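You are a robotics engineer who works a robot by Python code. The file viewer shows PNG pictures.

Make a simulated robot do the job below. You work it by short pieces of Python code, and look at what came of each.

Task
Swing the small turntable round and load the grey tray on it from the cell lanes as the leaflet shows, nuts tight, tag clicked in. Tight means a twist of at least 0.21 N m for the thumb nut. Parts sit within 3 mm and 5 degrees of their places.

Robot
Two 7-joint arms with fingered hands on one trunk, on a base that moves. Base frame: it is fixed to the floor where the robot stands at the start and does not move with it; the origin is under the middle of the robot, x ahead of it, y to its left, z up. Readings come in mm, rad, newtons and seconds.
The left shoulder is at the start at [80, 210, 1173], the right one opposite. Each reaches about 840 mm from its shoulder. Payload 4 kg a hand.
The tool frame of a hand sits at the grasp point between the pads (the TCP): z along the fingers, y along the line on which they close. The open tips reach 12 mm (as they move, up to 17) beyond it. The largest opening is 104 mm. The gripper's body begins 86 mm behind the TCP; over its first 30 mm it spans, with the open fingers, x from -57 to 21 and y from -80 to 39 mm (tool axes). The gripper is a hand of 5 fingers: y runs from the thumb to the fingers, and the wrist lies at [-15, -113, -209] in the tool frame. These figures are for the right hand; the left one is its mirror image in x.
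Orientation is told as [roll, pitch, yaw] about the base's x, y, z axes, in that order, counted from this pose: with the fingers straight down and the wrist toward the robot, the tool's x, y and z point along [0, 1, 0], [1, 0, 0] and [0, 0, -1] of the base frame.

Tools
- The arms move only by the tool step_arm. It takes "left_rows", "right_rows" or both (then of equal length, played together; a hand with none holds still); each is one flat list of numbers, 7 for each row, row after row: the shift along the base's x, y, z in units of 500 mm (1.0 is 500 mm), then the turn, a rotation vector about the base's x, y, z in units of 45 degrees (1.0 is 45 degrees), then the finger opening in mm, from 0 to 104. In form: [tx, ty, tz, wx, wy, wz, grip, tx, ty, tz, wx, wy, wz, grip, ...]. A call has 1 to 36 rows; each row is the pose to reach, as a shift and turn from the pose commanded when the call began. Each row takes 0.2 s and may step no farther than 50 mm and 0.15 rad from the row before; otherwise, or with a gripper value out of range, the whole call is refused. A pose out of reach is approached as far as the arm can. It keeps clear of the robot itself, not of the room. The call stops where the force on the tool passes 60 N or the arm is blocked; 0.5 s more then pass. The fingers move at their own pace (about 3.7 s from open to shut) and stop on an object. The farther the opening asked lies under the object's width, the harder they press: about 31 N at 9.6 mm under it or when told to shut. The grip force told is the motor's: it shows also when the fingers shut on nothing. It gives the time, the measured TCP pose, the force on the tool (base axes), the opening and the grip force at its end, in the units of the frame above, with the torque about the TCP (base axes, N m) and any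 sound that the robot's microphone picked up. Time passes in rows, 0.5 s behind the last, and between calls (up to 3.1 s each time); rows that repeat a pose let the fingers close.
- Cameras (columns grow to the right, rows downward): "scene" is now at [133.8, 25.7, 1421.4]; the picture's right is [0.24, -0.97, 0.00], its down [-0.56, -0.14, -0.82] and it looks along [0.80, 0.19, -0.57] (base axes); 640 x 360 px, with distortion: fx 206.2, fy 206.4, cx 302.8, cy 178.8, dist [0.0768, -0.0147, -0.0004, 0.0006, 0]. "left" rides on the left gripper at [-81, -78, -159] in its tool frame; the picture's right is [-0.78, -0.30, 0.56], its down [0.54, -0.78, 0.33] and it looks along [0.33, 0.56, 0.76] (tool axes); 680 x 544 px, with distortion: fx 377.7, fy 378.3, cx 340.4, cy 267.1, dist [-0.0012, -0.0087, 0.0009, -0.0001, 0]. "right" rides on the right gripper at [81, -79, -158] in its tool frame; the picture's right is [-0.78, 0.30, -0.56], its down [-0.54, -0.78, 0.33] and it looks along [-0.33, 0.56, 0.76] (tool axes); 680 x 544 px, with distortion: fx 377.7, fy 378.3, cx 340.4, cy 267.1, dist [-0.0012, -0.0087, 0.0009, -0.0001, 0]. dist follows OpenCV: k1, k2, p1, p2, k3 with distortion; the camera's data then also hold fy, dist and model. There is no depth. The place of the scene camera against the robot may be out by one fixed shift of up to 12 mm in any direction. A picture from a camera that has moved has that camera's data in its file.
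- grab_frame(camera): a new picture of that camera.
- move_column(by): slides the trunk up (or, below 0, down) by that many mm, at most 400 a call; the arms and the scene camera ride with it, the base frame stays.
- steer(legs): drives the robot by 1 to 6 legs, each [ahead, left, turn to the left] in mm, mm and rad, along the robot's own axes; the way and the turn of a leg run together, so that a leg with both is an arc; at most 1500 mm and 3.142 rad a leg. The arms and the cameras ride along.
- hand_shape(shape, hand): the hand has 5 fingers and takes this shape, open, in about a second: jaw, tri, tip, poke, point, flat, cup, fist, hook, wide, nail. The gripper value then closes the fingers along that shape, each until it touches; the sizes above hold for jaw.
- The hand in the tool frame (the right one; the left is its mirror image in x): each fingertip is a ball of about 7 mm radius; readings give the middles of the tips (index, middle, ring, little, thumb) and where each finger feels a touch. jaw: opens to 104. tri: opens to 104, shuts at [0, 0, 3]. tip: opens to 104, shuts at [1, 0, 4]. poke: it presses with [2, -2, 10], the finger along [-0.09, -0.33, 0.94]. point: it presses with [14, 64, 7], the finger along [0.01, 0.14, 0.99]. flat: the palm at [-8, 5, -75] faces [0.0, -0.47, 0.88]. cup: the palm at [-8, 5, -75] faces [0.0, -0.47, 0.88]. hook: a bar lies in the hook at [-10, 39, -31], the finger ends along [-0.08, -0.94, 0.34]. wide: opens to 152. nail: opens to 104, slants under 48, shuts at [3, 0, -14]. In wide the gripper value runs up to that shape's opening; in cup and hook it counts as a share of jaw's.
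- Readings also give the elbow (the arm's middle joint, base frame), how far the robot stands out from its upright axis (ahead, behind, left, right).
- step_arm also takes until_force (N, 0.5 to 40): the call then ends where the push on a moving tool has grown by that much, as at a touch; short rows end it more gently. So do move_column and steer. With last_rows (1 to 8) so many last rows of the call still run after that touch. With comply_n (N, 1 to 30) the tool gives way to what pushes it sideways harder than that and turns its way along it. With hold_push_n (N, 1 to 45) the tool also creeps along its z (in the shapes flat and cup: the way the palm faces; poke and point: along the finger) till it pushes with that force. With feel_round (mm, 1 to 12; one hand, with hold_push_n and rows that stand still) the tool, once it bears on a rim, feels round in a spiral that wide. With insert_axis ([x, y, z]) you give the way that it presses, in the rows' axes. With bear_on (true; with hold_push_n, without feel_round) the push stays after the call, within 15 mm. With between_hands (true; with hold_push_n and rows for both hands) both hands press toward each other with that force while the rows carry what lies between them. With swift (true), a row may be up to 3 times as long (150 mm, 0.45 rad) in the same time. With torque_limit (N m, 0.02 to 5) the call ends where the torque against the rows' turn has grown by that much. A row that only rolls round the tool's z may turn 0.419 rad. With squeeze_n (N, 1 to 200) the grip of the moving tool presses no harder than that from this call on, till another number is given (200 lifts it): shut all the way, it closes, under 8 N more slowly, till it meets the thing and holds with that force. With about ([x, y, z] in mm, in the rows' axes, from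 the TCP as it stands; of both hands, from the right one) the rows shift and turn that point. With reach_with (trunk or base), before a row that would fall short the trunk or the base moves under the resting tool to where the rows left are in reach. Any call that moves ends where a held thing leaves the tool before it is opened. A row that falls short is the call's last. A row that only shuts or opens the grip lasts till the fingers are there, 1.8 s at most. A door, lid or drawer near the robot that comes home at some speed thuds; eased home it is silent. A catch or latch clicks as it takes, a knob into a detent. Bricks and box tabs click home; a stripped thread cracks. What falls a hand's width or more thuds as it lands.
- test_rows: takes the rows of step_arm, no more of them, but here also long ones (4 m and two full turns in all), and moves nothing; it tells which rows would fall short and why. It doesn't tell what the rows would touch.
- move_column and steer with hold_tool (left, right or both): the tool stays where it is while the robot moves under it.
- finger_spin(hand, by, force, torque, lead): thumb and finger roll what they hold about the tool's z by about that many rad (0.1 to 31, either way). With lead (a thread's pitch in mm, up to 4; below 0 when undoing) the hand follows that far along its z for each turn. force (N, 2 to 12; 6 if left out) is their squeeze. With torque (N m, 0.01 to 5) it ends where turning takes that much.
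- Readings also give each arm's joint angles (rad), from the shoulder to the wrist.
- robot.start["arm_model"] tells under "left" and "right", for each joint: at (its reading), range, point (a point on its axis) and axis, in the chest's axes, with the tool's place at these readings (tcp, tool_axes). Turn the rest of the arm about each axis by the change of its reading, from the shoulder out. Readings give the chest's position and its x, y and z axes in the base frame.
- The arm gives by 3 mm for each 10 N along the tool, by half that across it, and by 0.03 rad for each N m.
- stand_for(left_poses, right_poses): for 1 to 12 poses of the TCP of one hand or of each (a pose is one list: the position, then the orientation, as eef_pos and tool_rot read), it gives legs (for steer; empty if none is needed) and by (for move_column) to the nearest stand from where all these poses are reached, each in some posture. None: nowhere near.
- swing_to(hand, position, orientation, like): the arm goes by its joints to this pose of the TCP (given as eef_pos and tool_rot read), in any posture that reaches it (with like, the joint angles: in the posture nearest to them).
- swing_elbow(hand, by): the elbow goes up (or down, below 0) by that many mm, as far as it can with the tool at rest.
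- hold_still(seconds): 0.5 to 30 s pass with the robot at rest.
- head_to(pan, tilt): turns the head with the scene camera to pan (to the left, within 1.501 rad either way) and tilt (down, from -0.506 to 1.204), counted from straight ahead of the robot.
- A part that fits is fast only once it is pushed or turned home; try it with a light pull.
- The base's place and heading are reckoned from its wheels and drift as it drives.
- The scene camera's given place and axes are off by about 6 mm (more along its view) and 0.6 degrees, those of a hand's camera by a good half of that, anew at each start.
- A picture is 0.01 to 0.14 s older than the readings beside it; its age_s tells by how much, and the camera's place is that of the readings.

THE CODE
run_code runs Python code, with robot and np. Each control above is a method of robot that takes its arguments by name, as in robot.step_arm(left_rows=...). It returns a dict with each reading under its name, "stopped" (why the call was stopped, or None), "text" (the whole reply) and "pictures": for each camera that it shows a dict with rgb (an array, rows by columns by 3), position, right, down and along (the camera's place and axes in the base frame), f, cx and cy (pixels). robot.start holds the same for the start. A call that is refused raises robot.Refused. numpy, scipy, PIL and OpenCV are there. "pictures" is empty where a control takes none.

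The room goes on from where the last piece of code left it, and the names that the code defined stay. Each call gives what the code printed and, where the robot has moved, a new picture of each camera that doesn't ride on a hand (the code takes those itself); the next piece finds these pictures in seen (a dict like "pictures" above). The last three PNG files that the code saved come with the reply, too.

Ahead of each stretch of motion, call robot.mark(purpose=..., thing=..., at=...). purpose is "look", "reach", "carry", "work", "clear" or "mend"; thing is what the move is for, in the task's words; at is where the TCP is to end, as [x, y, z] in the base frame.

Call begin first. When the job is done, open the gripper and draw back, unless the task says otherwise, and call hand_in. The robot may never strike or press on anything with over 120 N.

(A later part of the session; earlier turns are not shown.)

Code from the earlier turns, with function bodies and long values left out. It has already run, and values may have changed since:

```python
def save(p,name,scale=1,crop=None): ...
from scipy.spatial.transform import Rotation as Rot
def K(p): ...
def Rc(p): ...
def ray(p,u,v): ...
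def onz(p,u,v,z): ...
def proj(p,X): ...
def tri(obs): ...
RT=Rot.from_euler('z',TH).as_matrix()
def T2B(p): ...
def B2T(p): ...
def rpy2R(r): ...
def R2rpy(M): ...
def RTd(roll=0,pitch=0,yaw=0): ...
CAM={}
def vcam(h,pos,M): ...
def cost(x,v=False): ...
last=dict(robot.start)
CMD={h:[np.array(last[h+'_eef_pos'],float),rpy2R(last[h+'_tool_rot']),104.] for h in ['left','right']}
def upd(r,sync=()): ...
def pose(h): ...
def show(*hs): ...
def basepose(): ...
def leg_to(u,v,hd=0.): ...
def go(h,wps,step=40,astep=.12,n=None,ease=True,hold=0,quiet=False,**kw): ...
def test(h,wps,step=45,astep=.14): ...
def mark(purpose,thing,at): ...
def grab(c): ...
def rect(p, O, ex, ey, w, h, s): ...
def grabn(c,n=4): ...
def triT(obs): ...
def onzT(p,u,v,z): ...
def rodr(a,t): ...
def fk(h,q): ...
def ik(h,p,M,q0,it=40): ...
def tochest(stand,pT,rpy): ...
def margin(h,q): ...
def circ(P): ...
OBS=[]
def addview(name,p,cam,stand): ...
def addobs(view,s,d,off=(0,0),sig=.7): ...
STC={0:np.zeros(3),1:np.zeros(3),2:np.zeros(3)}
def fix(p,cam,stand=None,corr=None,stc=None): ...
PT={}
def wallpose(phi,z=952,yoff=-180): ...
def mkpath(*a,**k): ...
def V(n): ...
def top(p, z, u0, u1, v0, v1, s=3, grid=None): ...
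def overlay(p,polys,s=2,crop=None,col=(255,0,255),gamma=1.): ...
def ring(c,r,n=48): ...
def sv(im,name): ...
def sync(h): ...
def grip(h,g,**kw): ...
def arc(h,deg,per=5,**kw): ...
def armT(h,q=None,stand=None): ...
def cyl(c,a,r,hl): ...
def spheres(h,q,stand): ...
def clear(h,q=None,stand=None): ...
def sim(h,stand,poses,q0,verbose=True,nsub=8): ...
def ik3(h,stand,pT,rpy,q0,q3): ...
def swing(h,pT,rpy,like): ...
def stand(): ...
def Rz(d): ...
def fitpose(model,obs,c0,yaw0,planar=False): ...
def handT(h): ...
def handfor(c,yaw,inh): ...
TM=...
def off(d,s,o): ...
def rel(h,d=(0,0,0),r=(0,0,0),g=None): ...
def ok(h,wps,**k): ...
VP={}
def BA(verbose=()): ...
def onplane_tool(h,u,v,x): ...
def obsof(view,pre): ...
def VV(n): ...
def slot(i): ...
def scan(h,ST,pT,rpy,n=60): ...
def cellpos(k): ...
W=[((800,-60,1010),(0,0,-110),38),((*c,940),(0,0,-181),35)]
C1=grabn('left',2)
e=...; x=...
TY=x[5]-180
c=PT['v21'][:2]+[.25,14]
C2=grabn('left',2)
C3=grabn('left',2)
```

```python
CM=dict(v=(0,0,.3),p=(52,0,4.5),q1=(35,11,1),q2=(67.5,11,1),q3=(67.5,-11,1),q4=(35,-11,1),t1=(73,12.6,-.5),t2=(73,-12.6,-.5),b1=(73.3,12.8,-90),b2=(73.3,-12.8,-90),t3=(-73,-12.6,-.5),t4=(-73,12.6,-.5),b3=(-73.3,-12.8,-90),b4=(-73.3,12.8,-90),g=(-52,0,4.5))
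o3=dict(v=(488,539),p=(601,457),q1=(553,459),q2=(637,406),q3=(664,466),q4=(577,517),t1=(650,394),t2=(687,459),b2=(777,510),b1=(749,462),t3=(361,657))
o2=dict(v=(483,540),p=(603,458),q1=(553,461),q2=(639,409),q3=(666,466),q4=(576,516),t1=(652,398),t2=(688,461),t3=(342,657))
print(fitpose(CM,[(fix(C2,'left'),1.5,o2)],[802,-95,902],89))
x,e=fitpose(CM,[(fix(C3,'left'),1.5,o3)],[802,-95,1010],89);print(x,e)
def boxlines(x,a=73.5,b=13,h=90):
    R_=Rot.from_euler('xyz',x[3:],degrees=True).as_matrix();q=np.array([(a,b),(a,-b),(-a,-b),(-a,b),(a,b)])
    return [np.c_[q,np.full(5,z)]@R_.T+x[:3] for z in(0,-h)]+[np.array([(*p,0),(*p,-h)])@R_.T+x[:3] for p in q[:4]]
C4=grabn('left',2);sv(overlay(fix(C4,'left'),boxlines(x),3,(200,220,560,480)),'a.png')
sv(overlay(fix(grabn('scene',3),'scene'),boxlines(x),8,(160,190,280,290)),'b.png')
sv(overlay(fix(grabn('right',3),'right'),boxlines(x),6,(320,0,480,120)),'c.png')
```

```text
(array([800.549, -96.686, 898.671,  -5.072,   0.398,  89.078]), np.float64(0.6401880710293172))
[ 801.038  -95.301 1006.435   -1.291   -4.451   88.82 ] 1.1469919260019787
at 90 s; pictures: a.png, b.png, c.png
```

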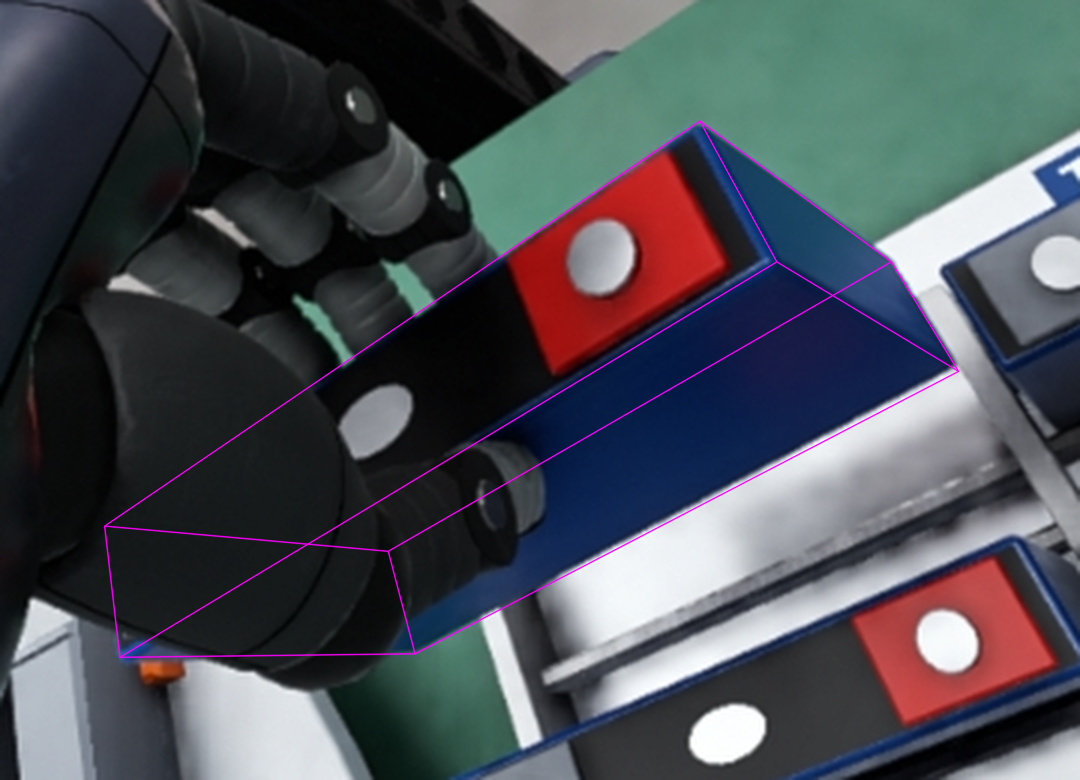

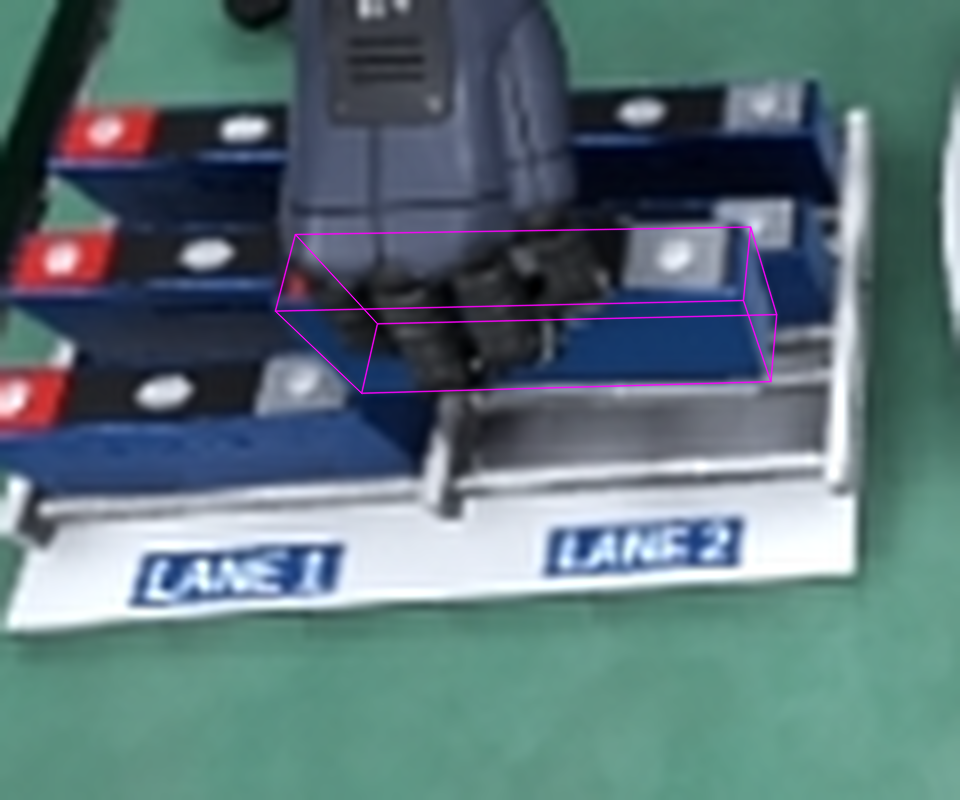

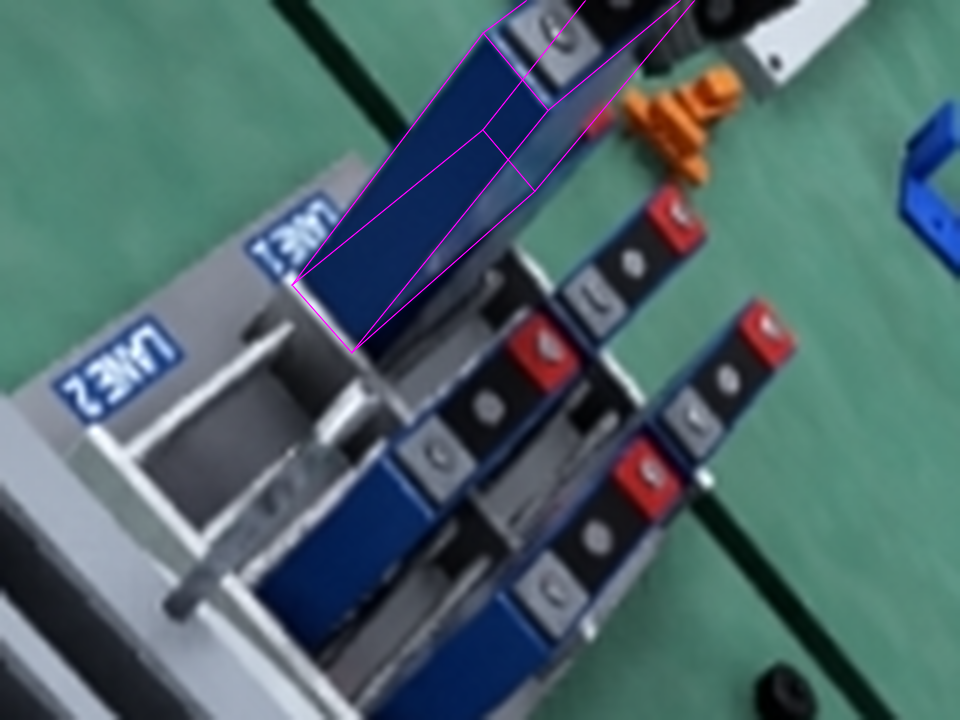

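```python
CM={k:np.array(v)*[.988,.985,.975] for k,v in CM.items()};CH=88.5
TM={k:np.array(v)*.993 for k,v in TM.items()}
o3['b3']=(407/2+300,654/2+330)
def inhand(h,x):
    hp,hM=handT(h);return (hM.T@(x[:3]-hp),hM.T@Rot.from_euler('xyz',x[3:],degrees=True).as_matrix())
def soft(h,a=.5):
    CMD[h][0]=CMD[h][0]+a*(np.array(last[h+'_eef_pos'])-CMD[h][0])
    CMD[h][1]=Rot.from_rotvec(a*Rot.from_matrix(rpy2R(last[h+'_tool_rot'])@CMD[h][1].T).as_rotvec()).as_matrix()@CMD[h][1]
x,e=fitpose(CM,[(fix(C3,'left'),1.5,o3)],[802,-95,1010],89);print(x,e)
INH=inhand('left',x);sync('left')
pT,MT=handfor((*slot(1),906+CH),180+TY,INH);print(pT,np.degrees(R2rpy(RT.T@MT)))
W=[((812,-190,1090),(0,0,-135)),((pT[0],pT[1]+3,1088),MT),(pT,MT)]
ok('left',W);go('left',W,step=35,astep=.11)
C5=grabn('left',2);save(C5,'a.png',2);D5=grabn('right',2);save(D5,'b.png',5,(160,0,460,280))
```

```text
[ 802.016  -94.116 1008.54    -1.513   -4.33    88.836] 1.178689474911843
[ 817.422 -337.719  988.082] [  4.27   -1.694 -90.959]
t 94.8 stopped None []
left T [ 816.2 -337.8  990.7] [  4.2  -1.3 -91.1] F(T) [ 0.9  0.2 -8.6] M [-0.05  0.11 -0.01] w 16.4 gf 30.8 q [0.44, 1.405, -1.939, 1.838, 1.314, -0.593, -0.141] elb [ 805.   70. 1284.]
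   left_touch [[-9.4, 12.7, 4.0], [8.2, 12.6, 4.6], [26.1, 12.5, -0.9], None, [-2.2, -13.3, 3.5]]
at 95 s; pictures: scene, a.png, b.png
```

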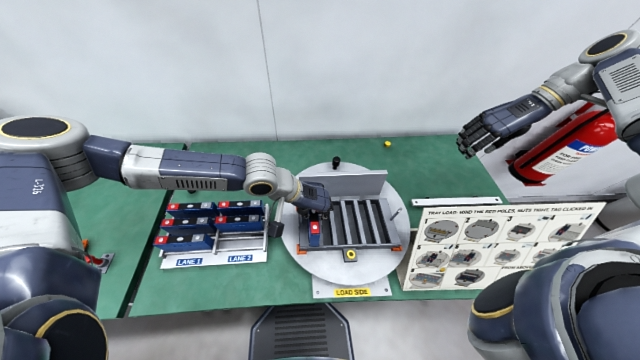

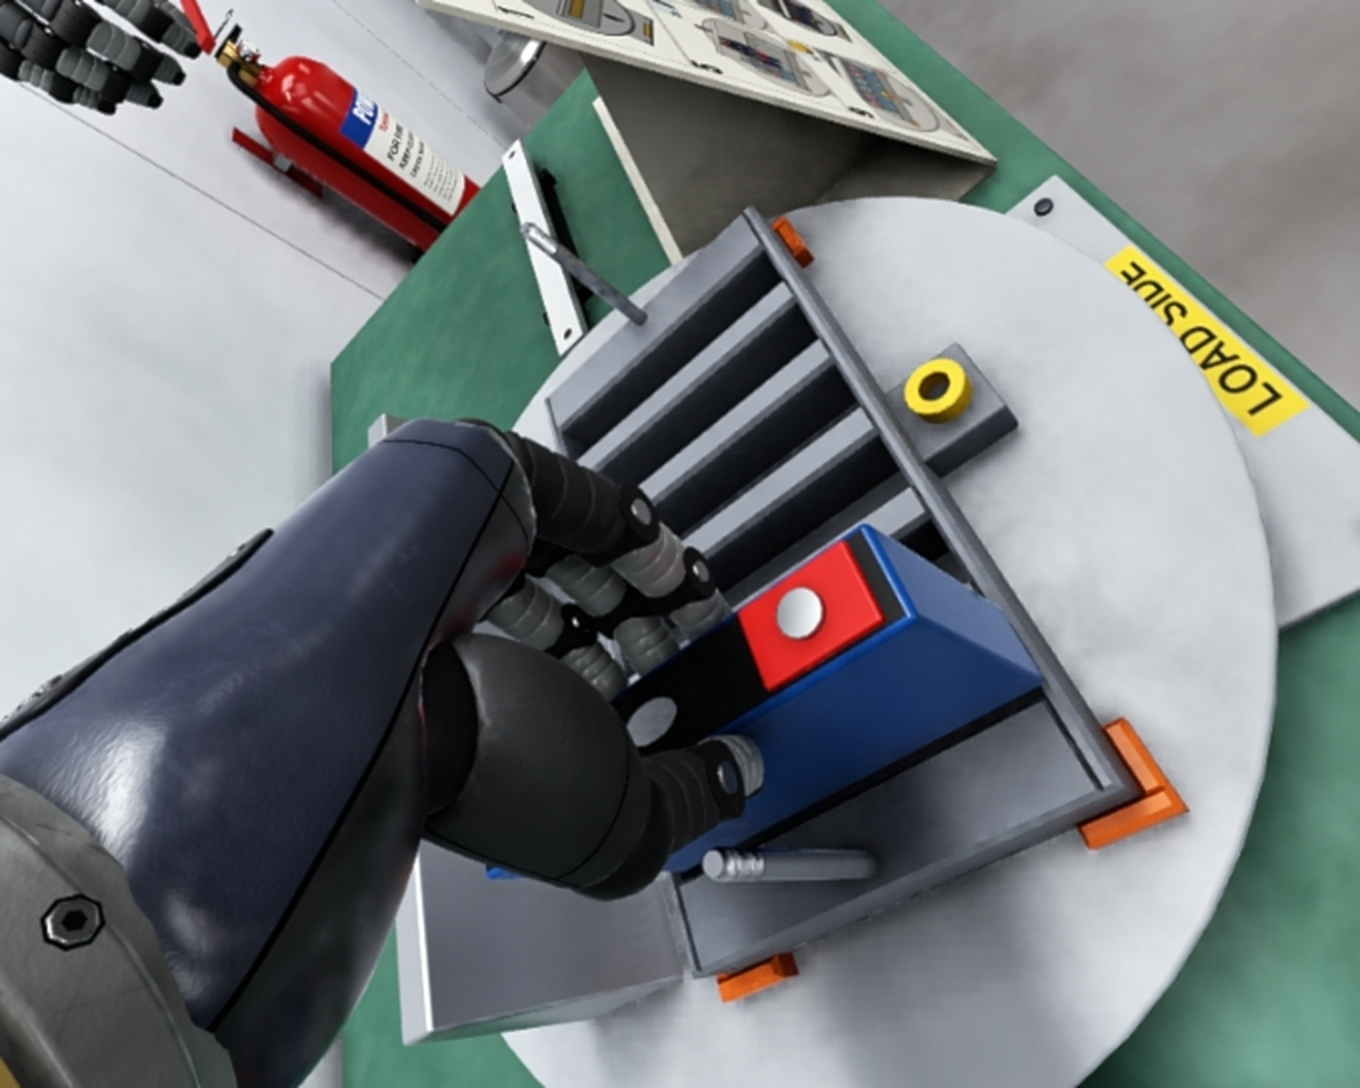

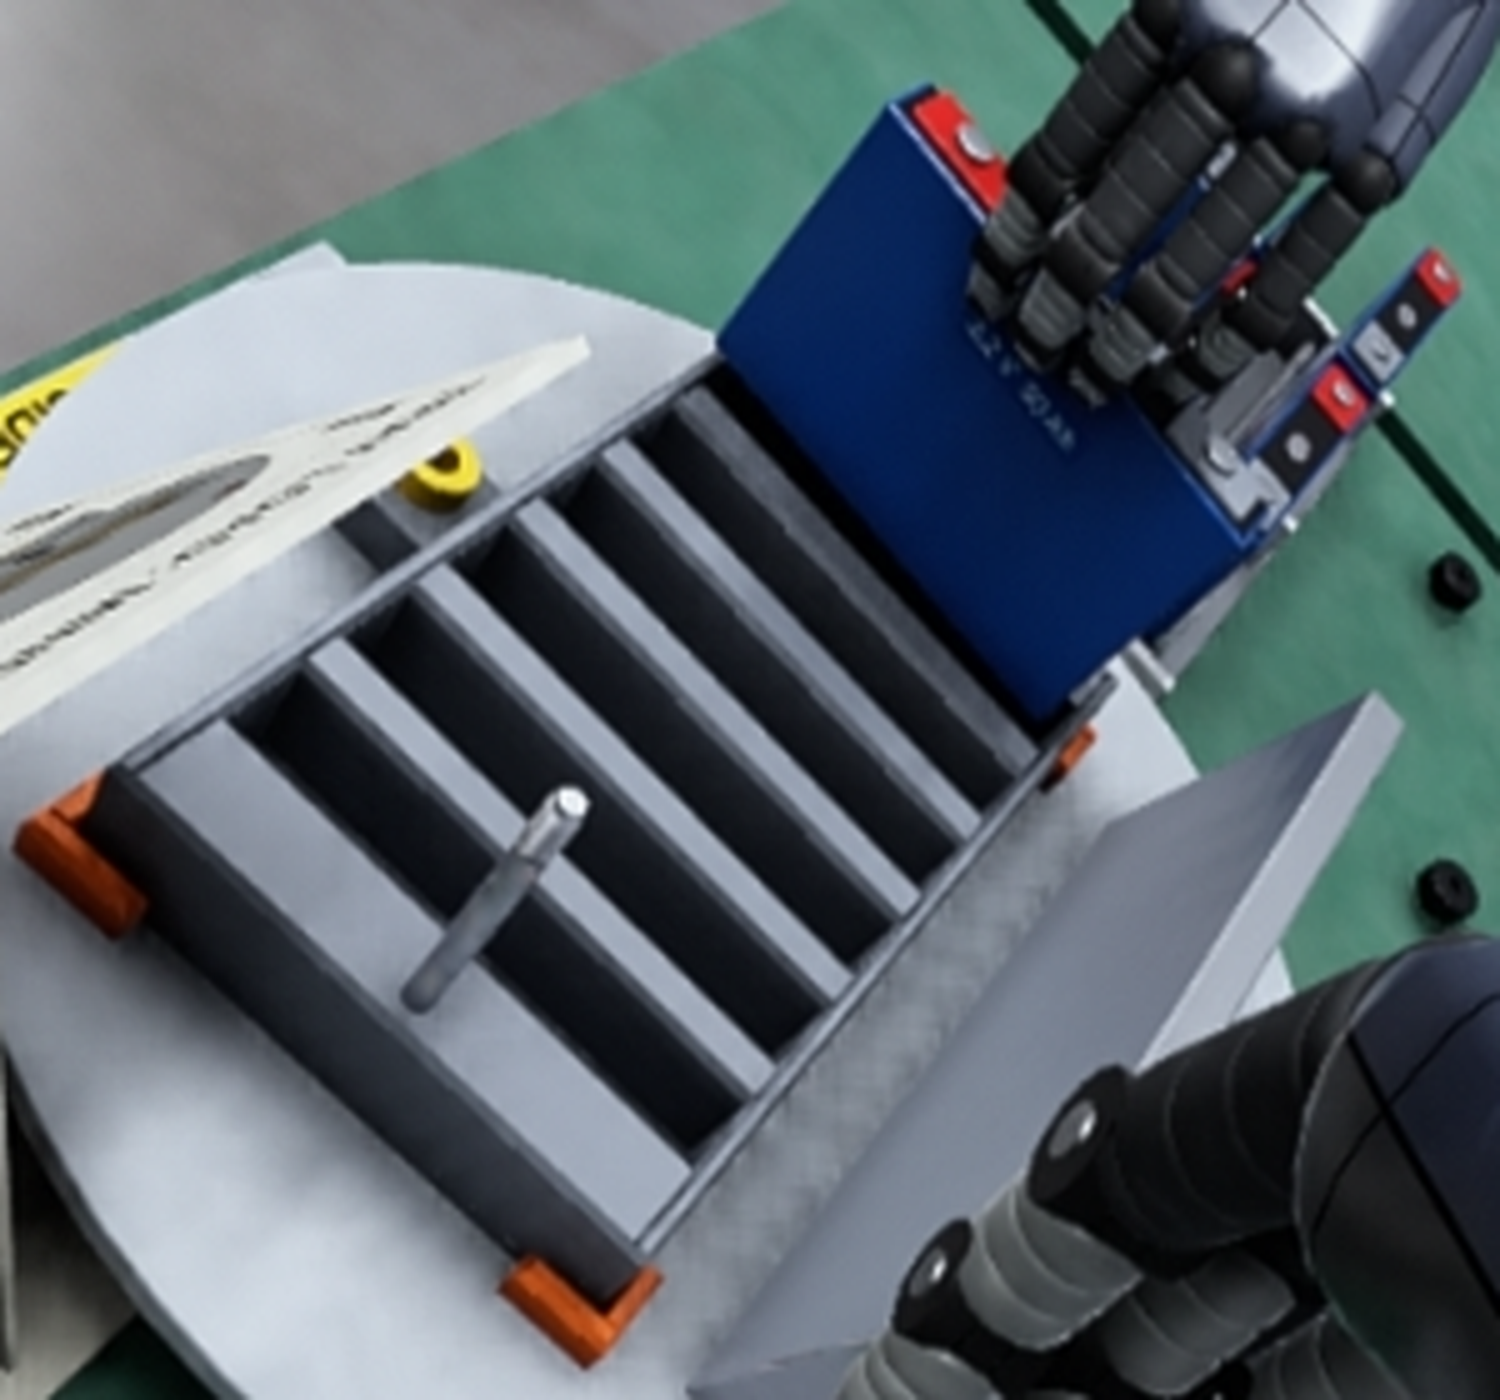

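```python
addview('C5',C5,'left',3)
addobs('C5',2,dict(TstR=(713,864),TstL=(526,229),Tsock=(934,386),TtrBL=(749,206),TtrBR=(1128,790),TtrFR=(693,973),TtrFL=(545,401),Tr1a=(782,282),Tr1b=(795,297),Tr2a=(818,339),Tr2b=(832,358),Tr3a=(859,406),Tr3b=(875,428),Tr4a=(909,488),Tr4b=(927,513),scR=(1044,206),bFR=(1056,175),hL=(567,334),lfBL=(998,159)),sig=.5)
BA(('Tst','Tso'))
x,e=fitpose(TM,[(VV(n),1,obsof(n,'T')) for n in ['A8','B8','S6','A9','B9','S7','C5']],[830,-446,866],179,planar=.01);print(x,e)
TC=x[:3].copy();TY=x[5]-180;print('VP',VP['C5'].round(1),VP['B9'].round(1))
o5=dict(v=(652,721),p=(800,612),q1=(738,613),q2=(845,541),q3=(885,623),q4=(771,691),t1=(864,525),t2=(916,614),b2=(1043,682),b1=(1003,615),t3=(487,878))
d5=off(dict(t1=(891,103),t2=(930,84),b1=(715,344),b4=(1041,723),t4=(1246,546)),5,(160,0))
def report(x,i):
    R_=Rot.from_euler('xyz',x[3:],degrees=True).as_matrix();b=x[:3]+R_@[0,0,-CH]
    print('top-slot',(x[:2]-slot(i)).round(1),'bottom-slot',(b[:2]-slot(i)).round(1),'zb',b[2].round(1),'ang',(x[3:]-[0,0,180+TY]).round(1))
for ob in ([(VV('C5'),2,o5)],[(VV('C5'),2,o5),(VV('B9'),5,d5)]):
    x,e=fitpose(CM,ob,[*slot(1),995],179);print(e);report(x,1)
```

```text
scene [ 1.9  1.7  0.9 -2.1  7.7 -1.3] +- [1.  1.5 1.4 1.7 1.3 1.1]
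left [-3.1 -5.3 -1.8  3.4 -1.5 -4.2] +- [0.9 0.7 1.2 1.1 1.1 1. ]
right [ 1.   1.8 -0.3 -2.1  6.  -4.1] +- [0.9 0.7 1.1 1.2 1.  1. ]
TstL [ 826.4 -593.   981.1] [0.6 0.7 1.5]
TstR [ 833.3 -303.7  979.2] [0.5 0.5 1.6]
Tsock [ 728.3 -445.9  889.2] [0.6 1.2 2.3]
rms 0.78 big [('A1', 'lfTL', [-0.5, -4.6]), ('B5', 'lnFL', [-3.9, -0.1]), ('B8', 'v22', [-3.1, -0.2]), ('B8', 'TstR', [3.8, -0.9]), ('C5', 'TtrBR', [-5.5, 0.1]), ('C5', 'TtrFR', [1.5, 4.9]), ('P2L', 'wTL', [3.0, 0.2])]
[ 829.271 -448.431  866.517    0.016    0.001  178.946] 1.1830183592778158
VP [ 0.7 -0.   0.5 -0.2  0.2 -0. ] [ 0.3 -0.1  0.1  0.2  0.6  0.5]
0.8465381035225251
top-slot [-4.5  1.6] bottom-slot [-6.8  2.7] zb 907.5 ang [-0.7 -1.5 -0.1]
0.9290267054686175
top-slot [-4.4  1.5] bottom-slot [-6.7  2.3] zb 907.4 ang [-0.5 -1.5 -0.1]
at 95 s; pictures: none, as the robot has not moved
```

```python
print(INH[0],inhand('left',x)[0]);hp,hM=handT('left');print(B2T(C5['position']),hp+hM@CAM['left'][0], np.degrees(R2rpy(RT.T@Rc(C5)@CAM['left'][1].T)))
def traylines():
    Ls=[]
    for i in range(1,7):
        q=np.array([(74.5,16),(74.5,-16),(-74.5,-16),(-74.5,16),(74.5,16)]);Ls.append(np.c_[q,np.zeros(5)]@Rz(TY).T+[*slot(i),TC[2]+30.8])
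    return Ls
print(slot(1),x)
sv(overlay(VV('C5'),boxlines(x,72.6,12.8,CH)+traylines(),3,(220,80,620,510)),'a.png')
q=VV('B9');q['rgb']=D5['rgb'];sv(overlay(q,boxlines(x,72.6,12.8,CH)+traylines(),5,(160,0,460,280)),'b.png')
```

```text
[14.279  0.682 -5.353] [11.055 -0.905 -4.371]
[ 723.086 -254.845 1141.2  ] [ 724.681 -253.882 1141.206] [  4.358  -1.137 -91.012]
[ 831.294 -338.449] [ 826.927 -336.978  995.845   -0.512   -1.539  178.824]
at 95 s; pictures: a.png, b.png
```

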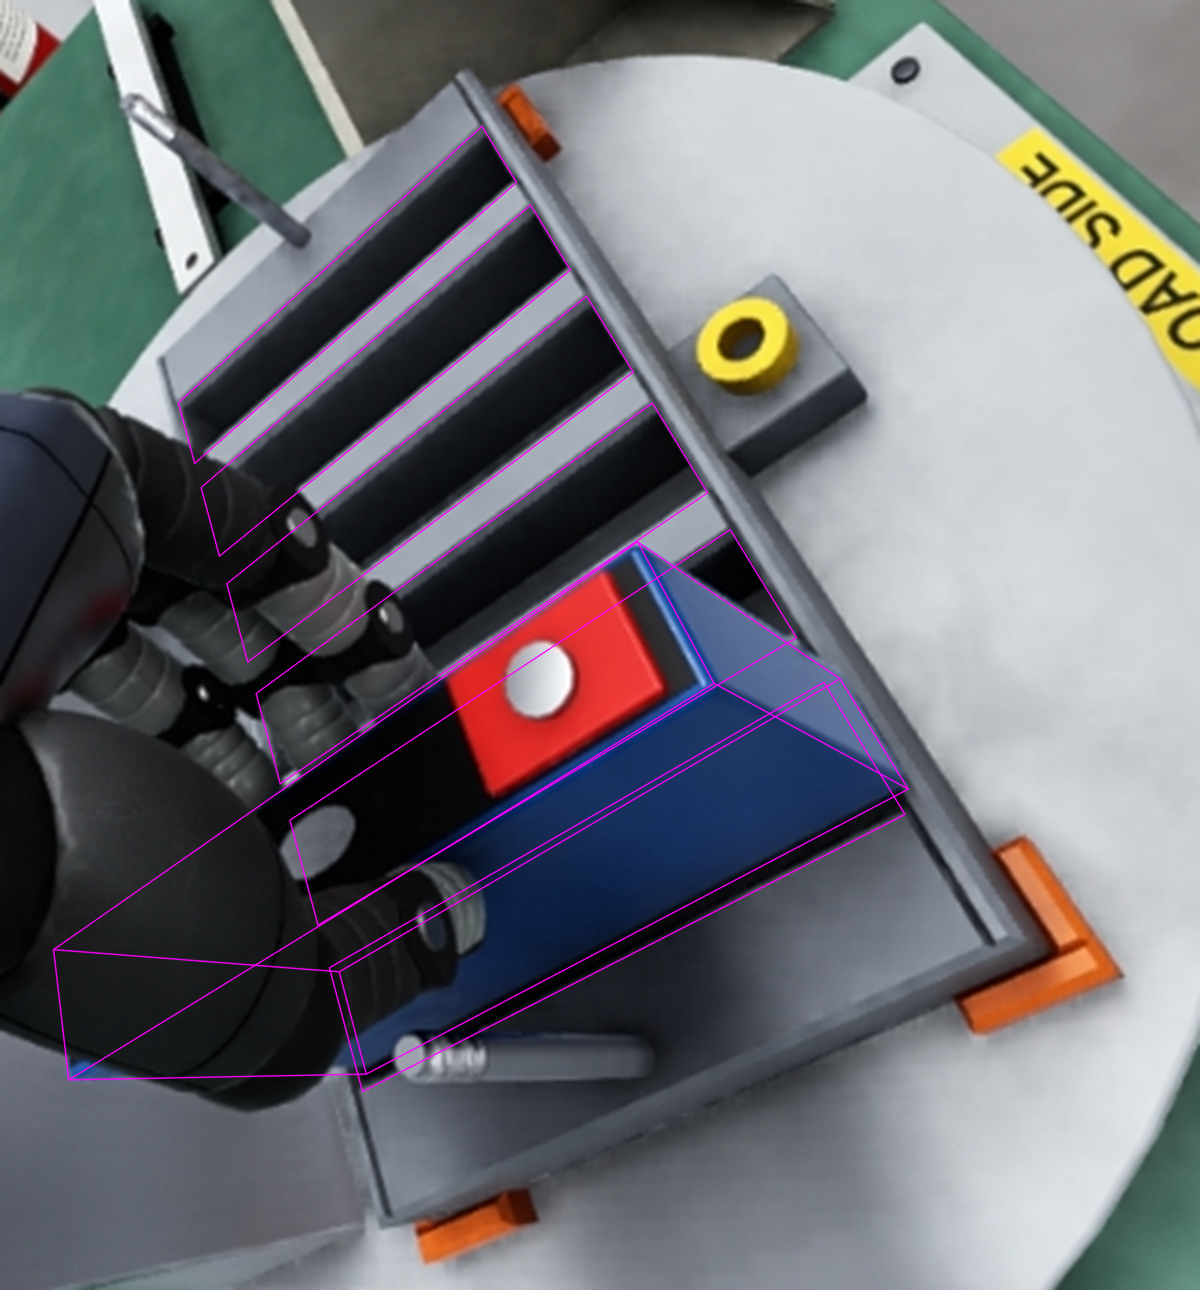

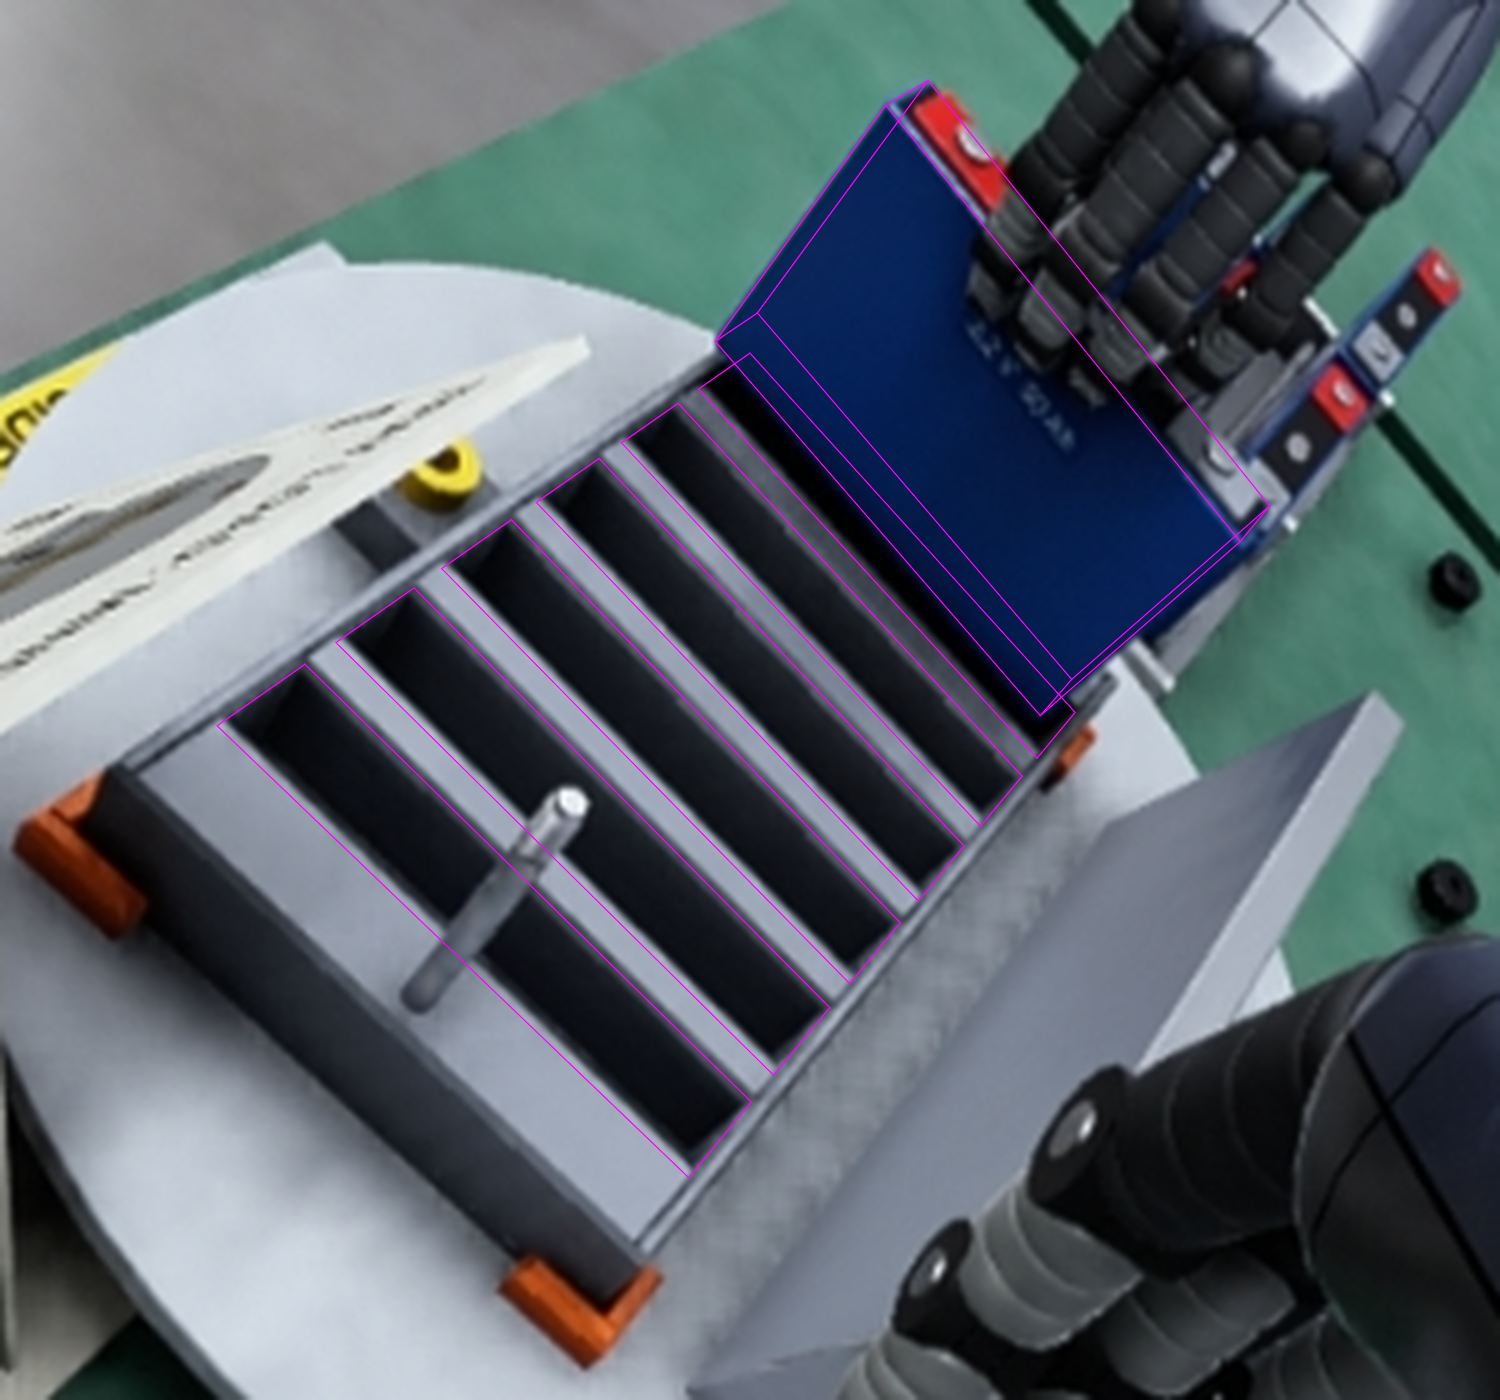

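```python
def corr(h,x,c,yaw):
    # hand command that takes a held thing from measured pose x to upright at c
    D=Rz(yaw)@Rot.from_euler('xyz',x[3:],degrees=True).as_matrix().T
    return np.array(c)+D@(B2T(CMD[h][0])-x[:3]),RT@D@RT.T@CMD[h][1]
def insert(x,i):
    pT,MT=corr('left',x,(*slot(i),903+CH),180+TY)
    return go('left',[(pT,MT),(pT-[0,0,4],MT),(pT-[0,0,40],MT)],step=4,astep=.02,until_force=13)
r=insert(x,1)
C6=grabn('left',2);save(C6,'a.png',2);D6=grabn('right',2)
q=VV('B9');q['rgb']=D6['rgb'];sv(overlay(q,boxlines(np.r_[slot(1),958,0,0,180+TY],72.6,12.8,CH),5,(160,0,460,280)),'b.png')
```

```text
t 97.7 stopped None []
left T [ 818.9 -340.2  949.9] [  6.1  -2.1 -91. ] F(T) [-2.5  1.5  2.2] M [ 0.05 -0.01 -0.04] w 15.8 gf 31.0 q [0.429, 1.307, -2.014, 1.766, 1.175, -0.517, -0.129] elb [ 804.   64. 1257.]
   left_touch [[-8.9, 11.6, 4.0], [9.9, 11.5, 4.3], [25.2, 12.4, -0.1], None, [-1.7, -14.7, 3.0]]
at 98 s; pictures: scene, a.png, b.png
```

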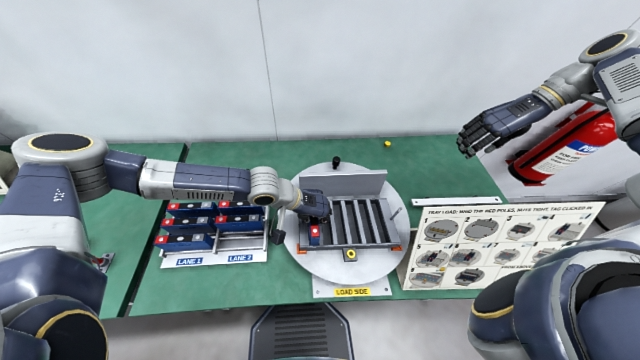

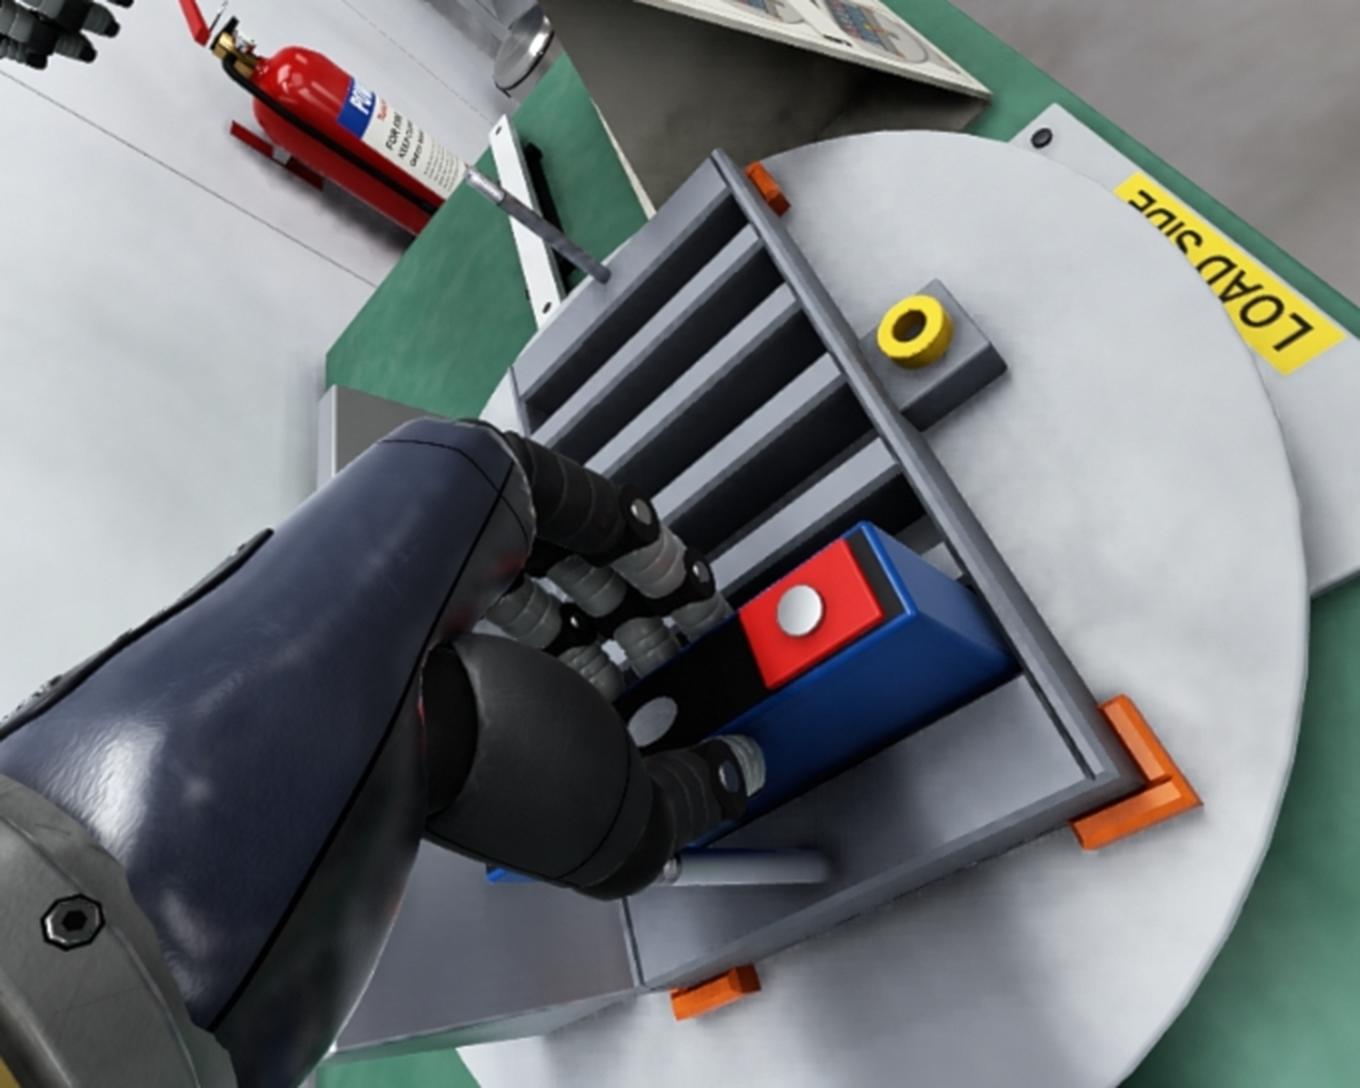

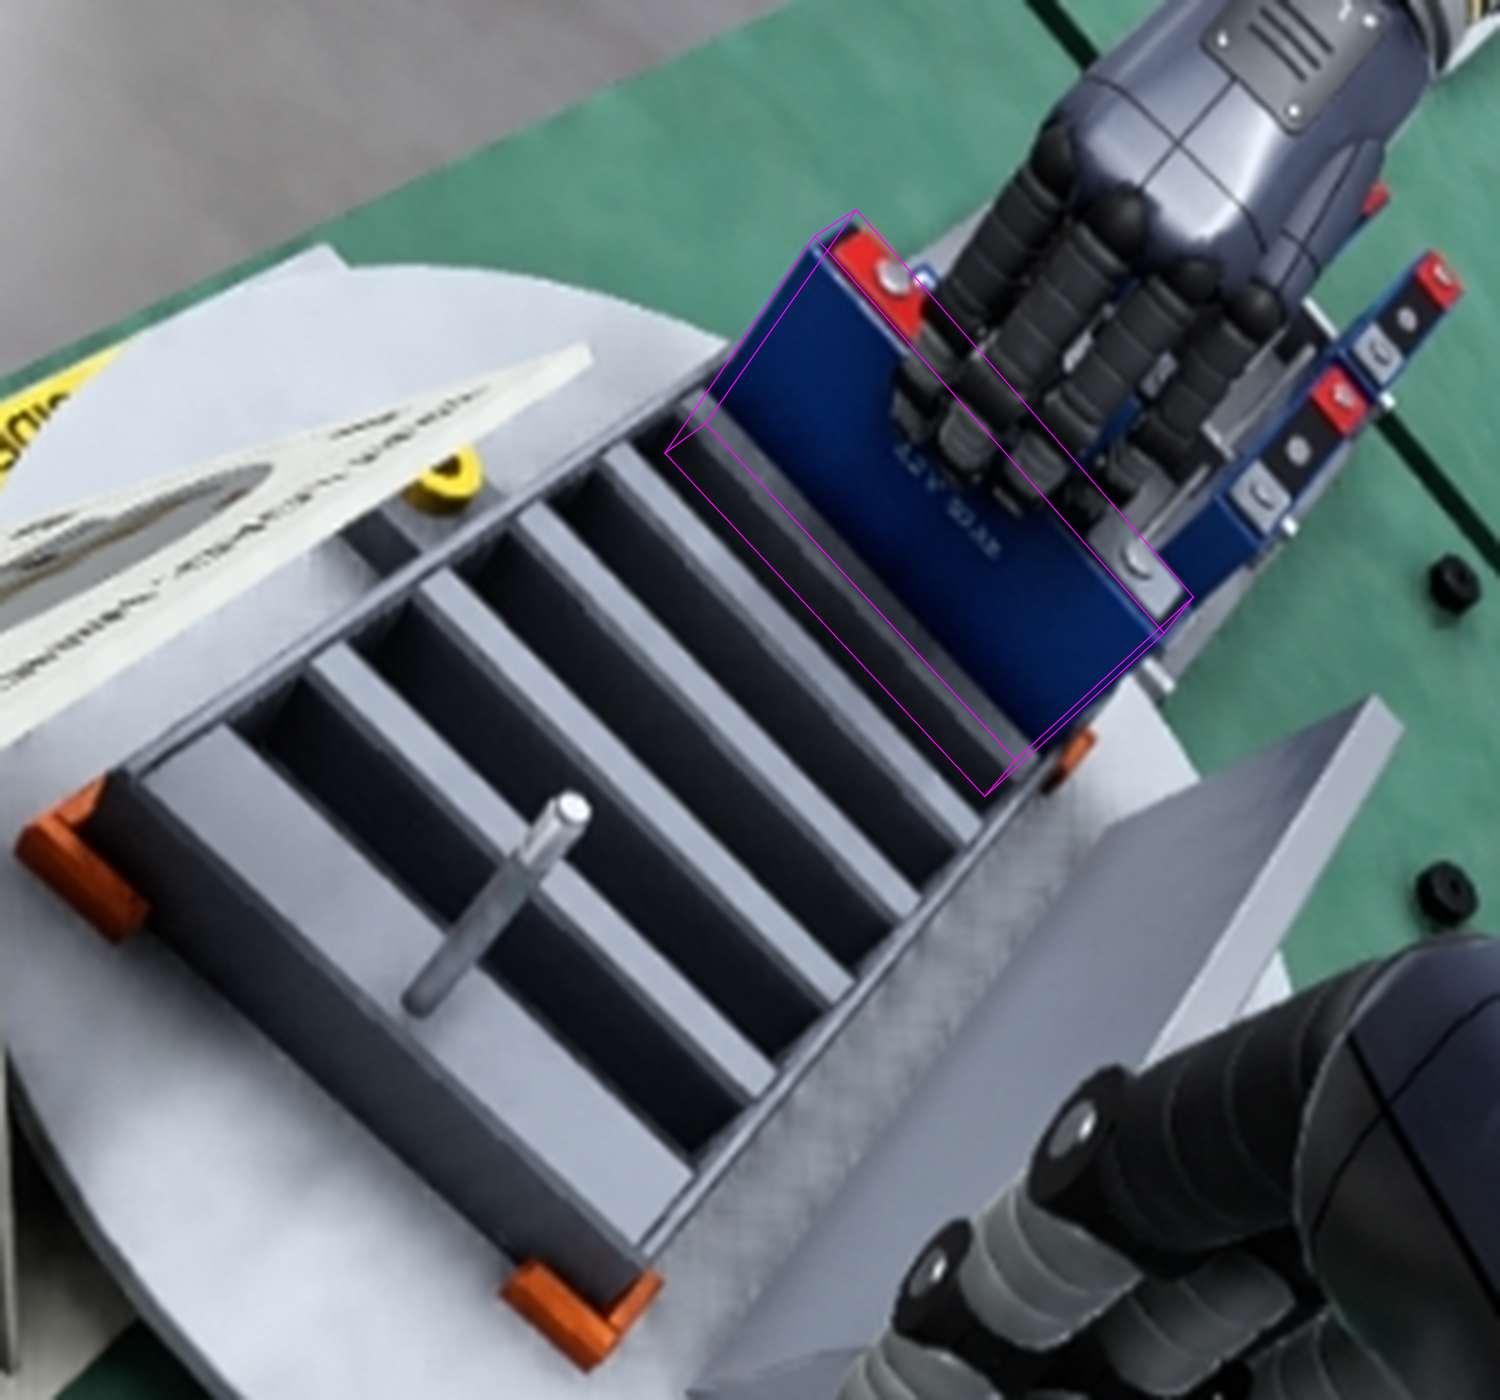

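```python
def camhand(h,p):
    U,_,Vt=np.linalg.svd(Rc(p));M=U@Vt@CAM[h][1].T;return B2T(p['position']-M@CAM[h][0]),RT.T@M
def soft2(h,p,a=.7):
    hp,hM=camhand(h,p);m=(T2B(hp)+np.array(last[h+'_eef_pos']))/2
    d=m-CMD[h][0];CMD[h][0]=CMD[h][0]+a*d
    w=(Rot.from_matrix(RT@hM@CMD[h][1].T).as_rotvec()+Rot.from_matrix(rpy2R(last[h+'_tool_rot'])@CMD[h][1].T).as_rotvec())/2
    CMD[h][1]=Rot.from_rotvec(a*w).as_matrix()@CMD[h][1];print('offset',B2T(d).round(1),np.degrees(w).round(1))
def cellxy(k): return PT['v'+k][:2]
def leave_and_hover(k,yaw,dx=1.,op=29):
    c=cellxy(k)-(Rz(yaw)@[0,dx,0])[:2];p=B2T(CMD['left'][0])
    W=[(p+[0,0,18],None,op),((p[0],p[1],1012),None,34),((*(.4*p[:2]+.6*c),1012),(0,0,-91+.62*(yaw+91)),34),((*c,935),(0,0,yaw),34)]
    ok('left',W+[((*c,896),None),((*c,1006),None)],astep=.14)
    mark('clear','cell',W[1][0]);grip('left',op)
    mark('reach','cell',(*c,896.5));go('left',W,astep=.14)
    p=grabn('left',2);soft2('left',p)
    x=np.r_[cellxy(k),902,0,0,89];sv(overlay(fix(p,'left'),boxlines(x,73,12.8,CH)[:1]+[[x[:3]]],2),'a.png');return c
c=leave_and_hover('22',-181.2)
```

```text
t 99.8 stopped None []
left T [ 819.5 -340.1  949.2] [  6.1  -2.1 -90.9] F(T) [0.  0.  0.3] M [-0.02 -0.    0.03] w 27.8 gf 0.1 q [0.433, 1.306, -2.011, 1.772, 1.166, -0.524, -0.12] elb [ 800.   67. 1256.]
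t 103.4 stopped None []
left T [854.9 -95.7 938. ] [  0.1   0.2 178.8] F(T) [ 0.3 -0.2  0.9] M [-0.   -0.04  0.01] w 30.3 gf 0.1 q [0.564, 1.342, -1.925, 1.279, 1.873, -1.651, -2.443] elb [ 786.  101. 1263.]
offset [-2.  -1.4  2.2] [-0.1 -0.3 -0. ]
at 103 s; pictures: scene, a.png
```

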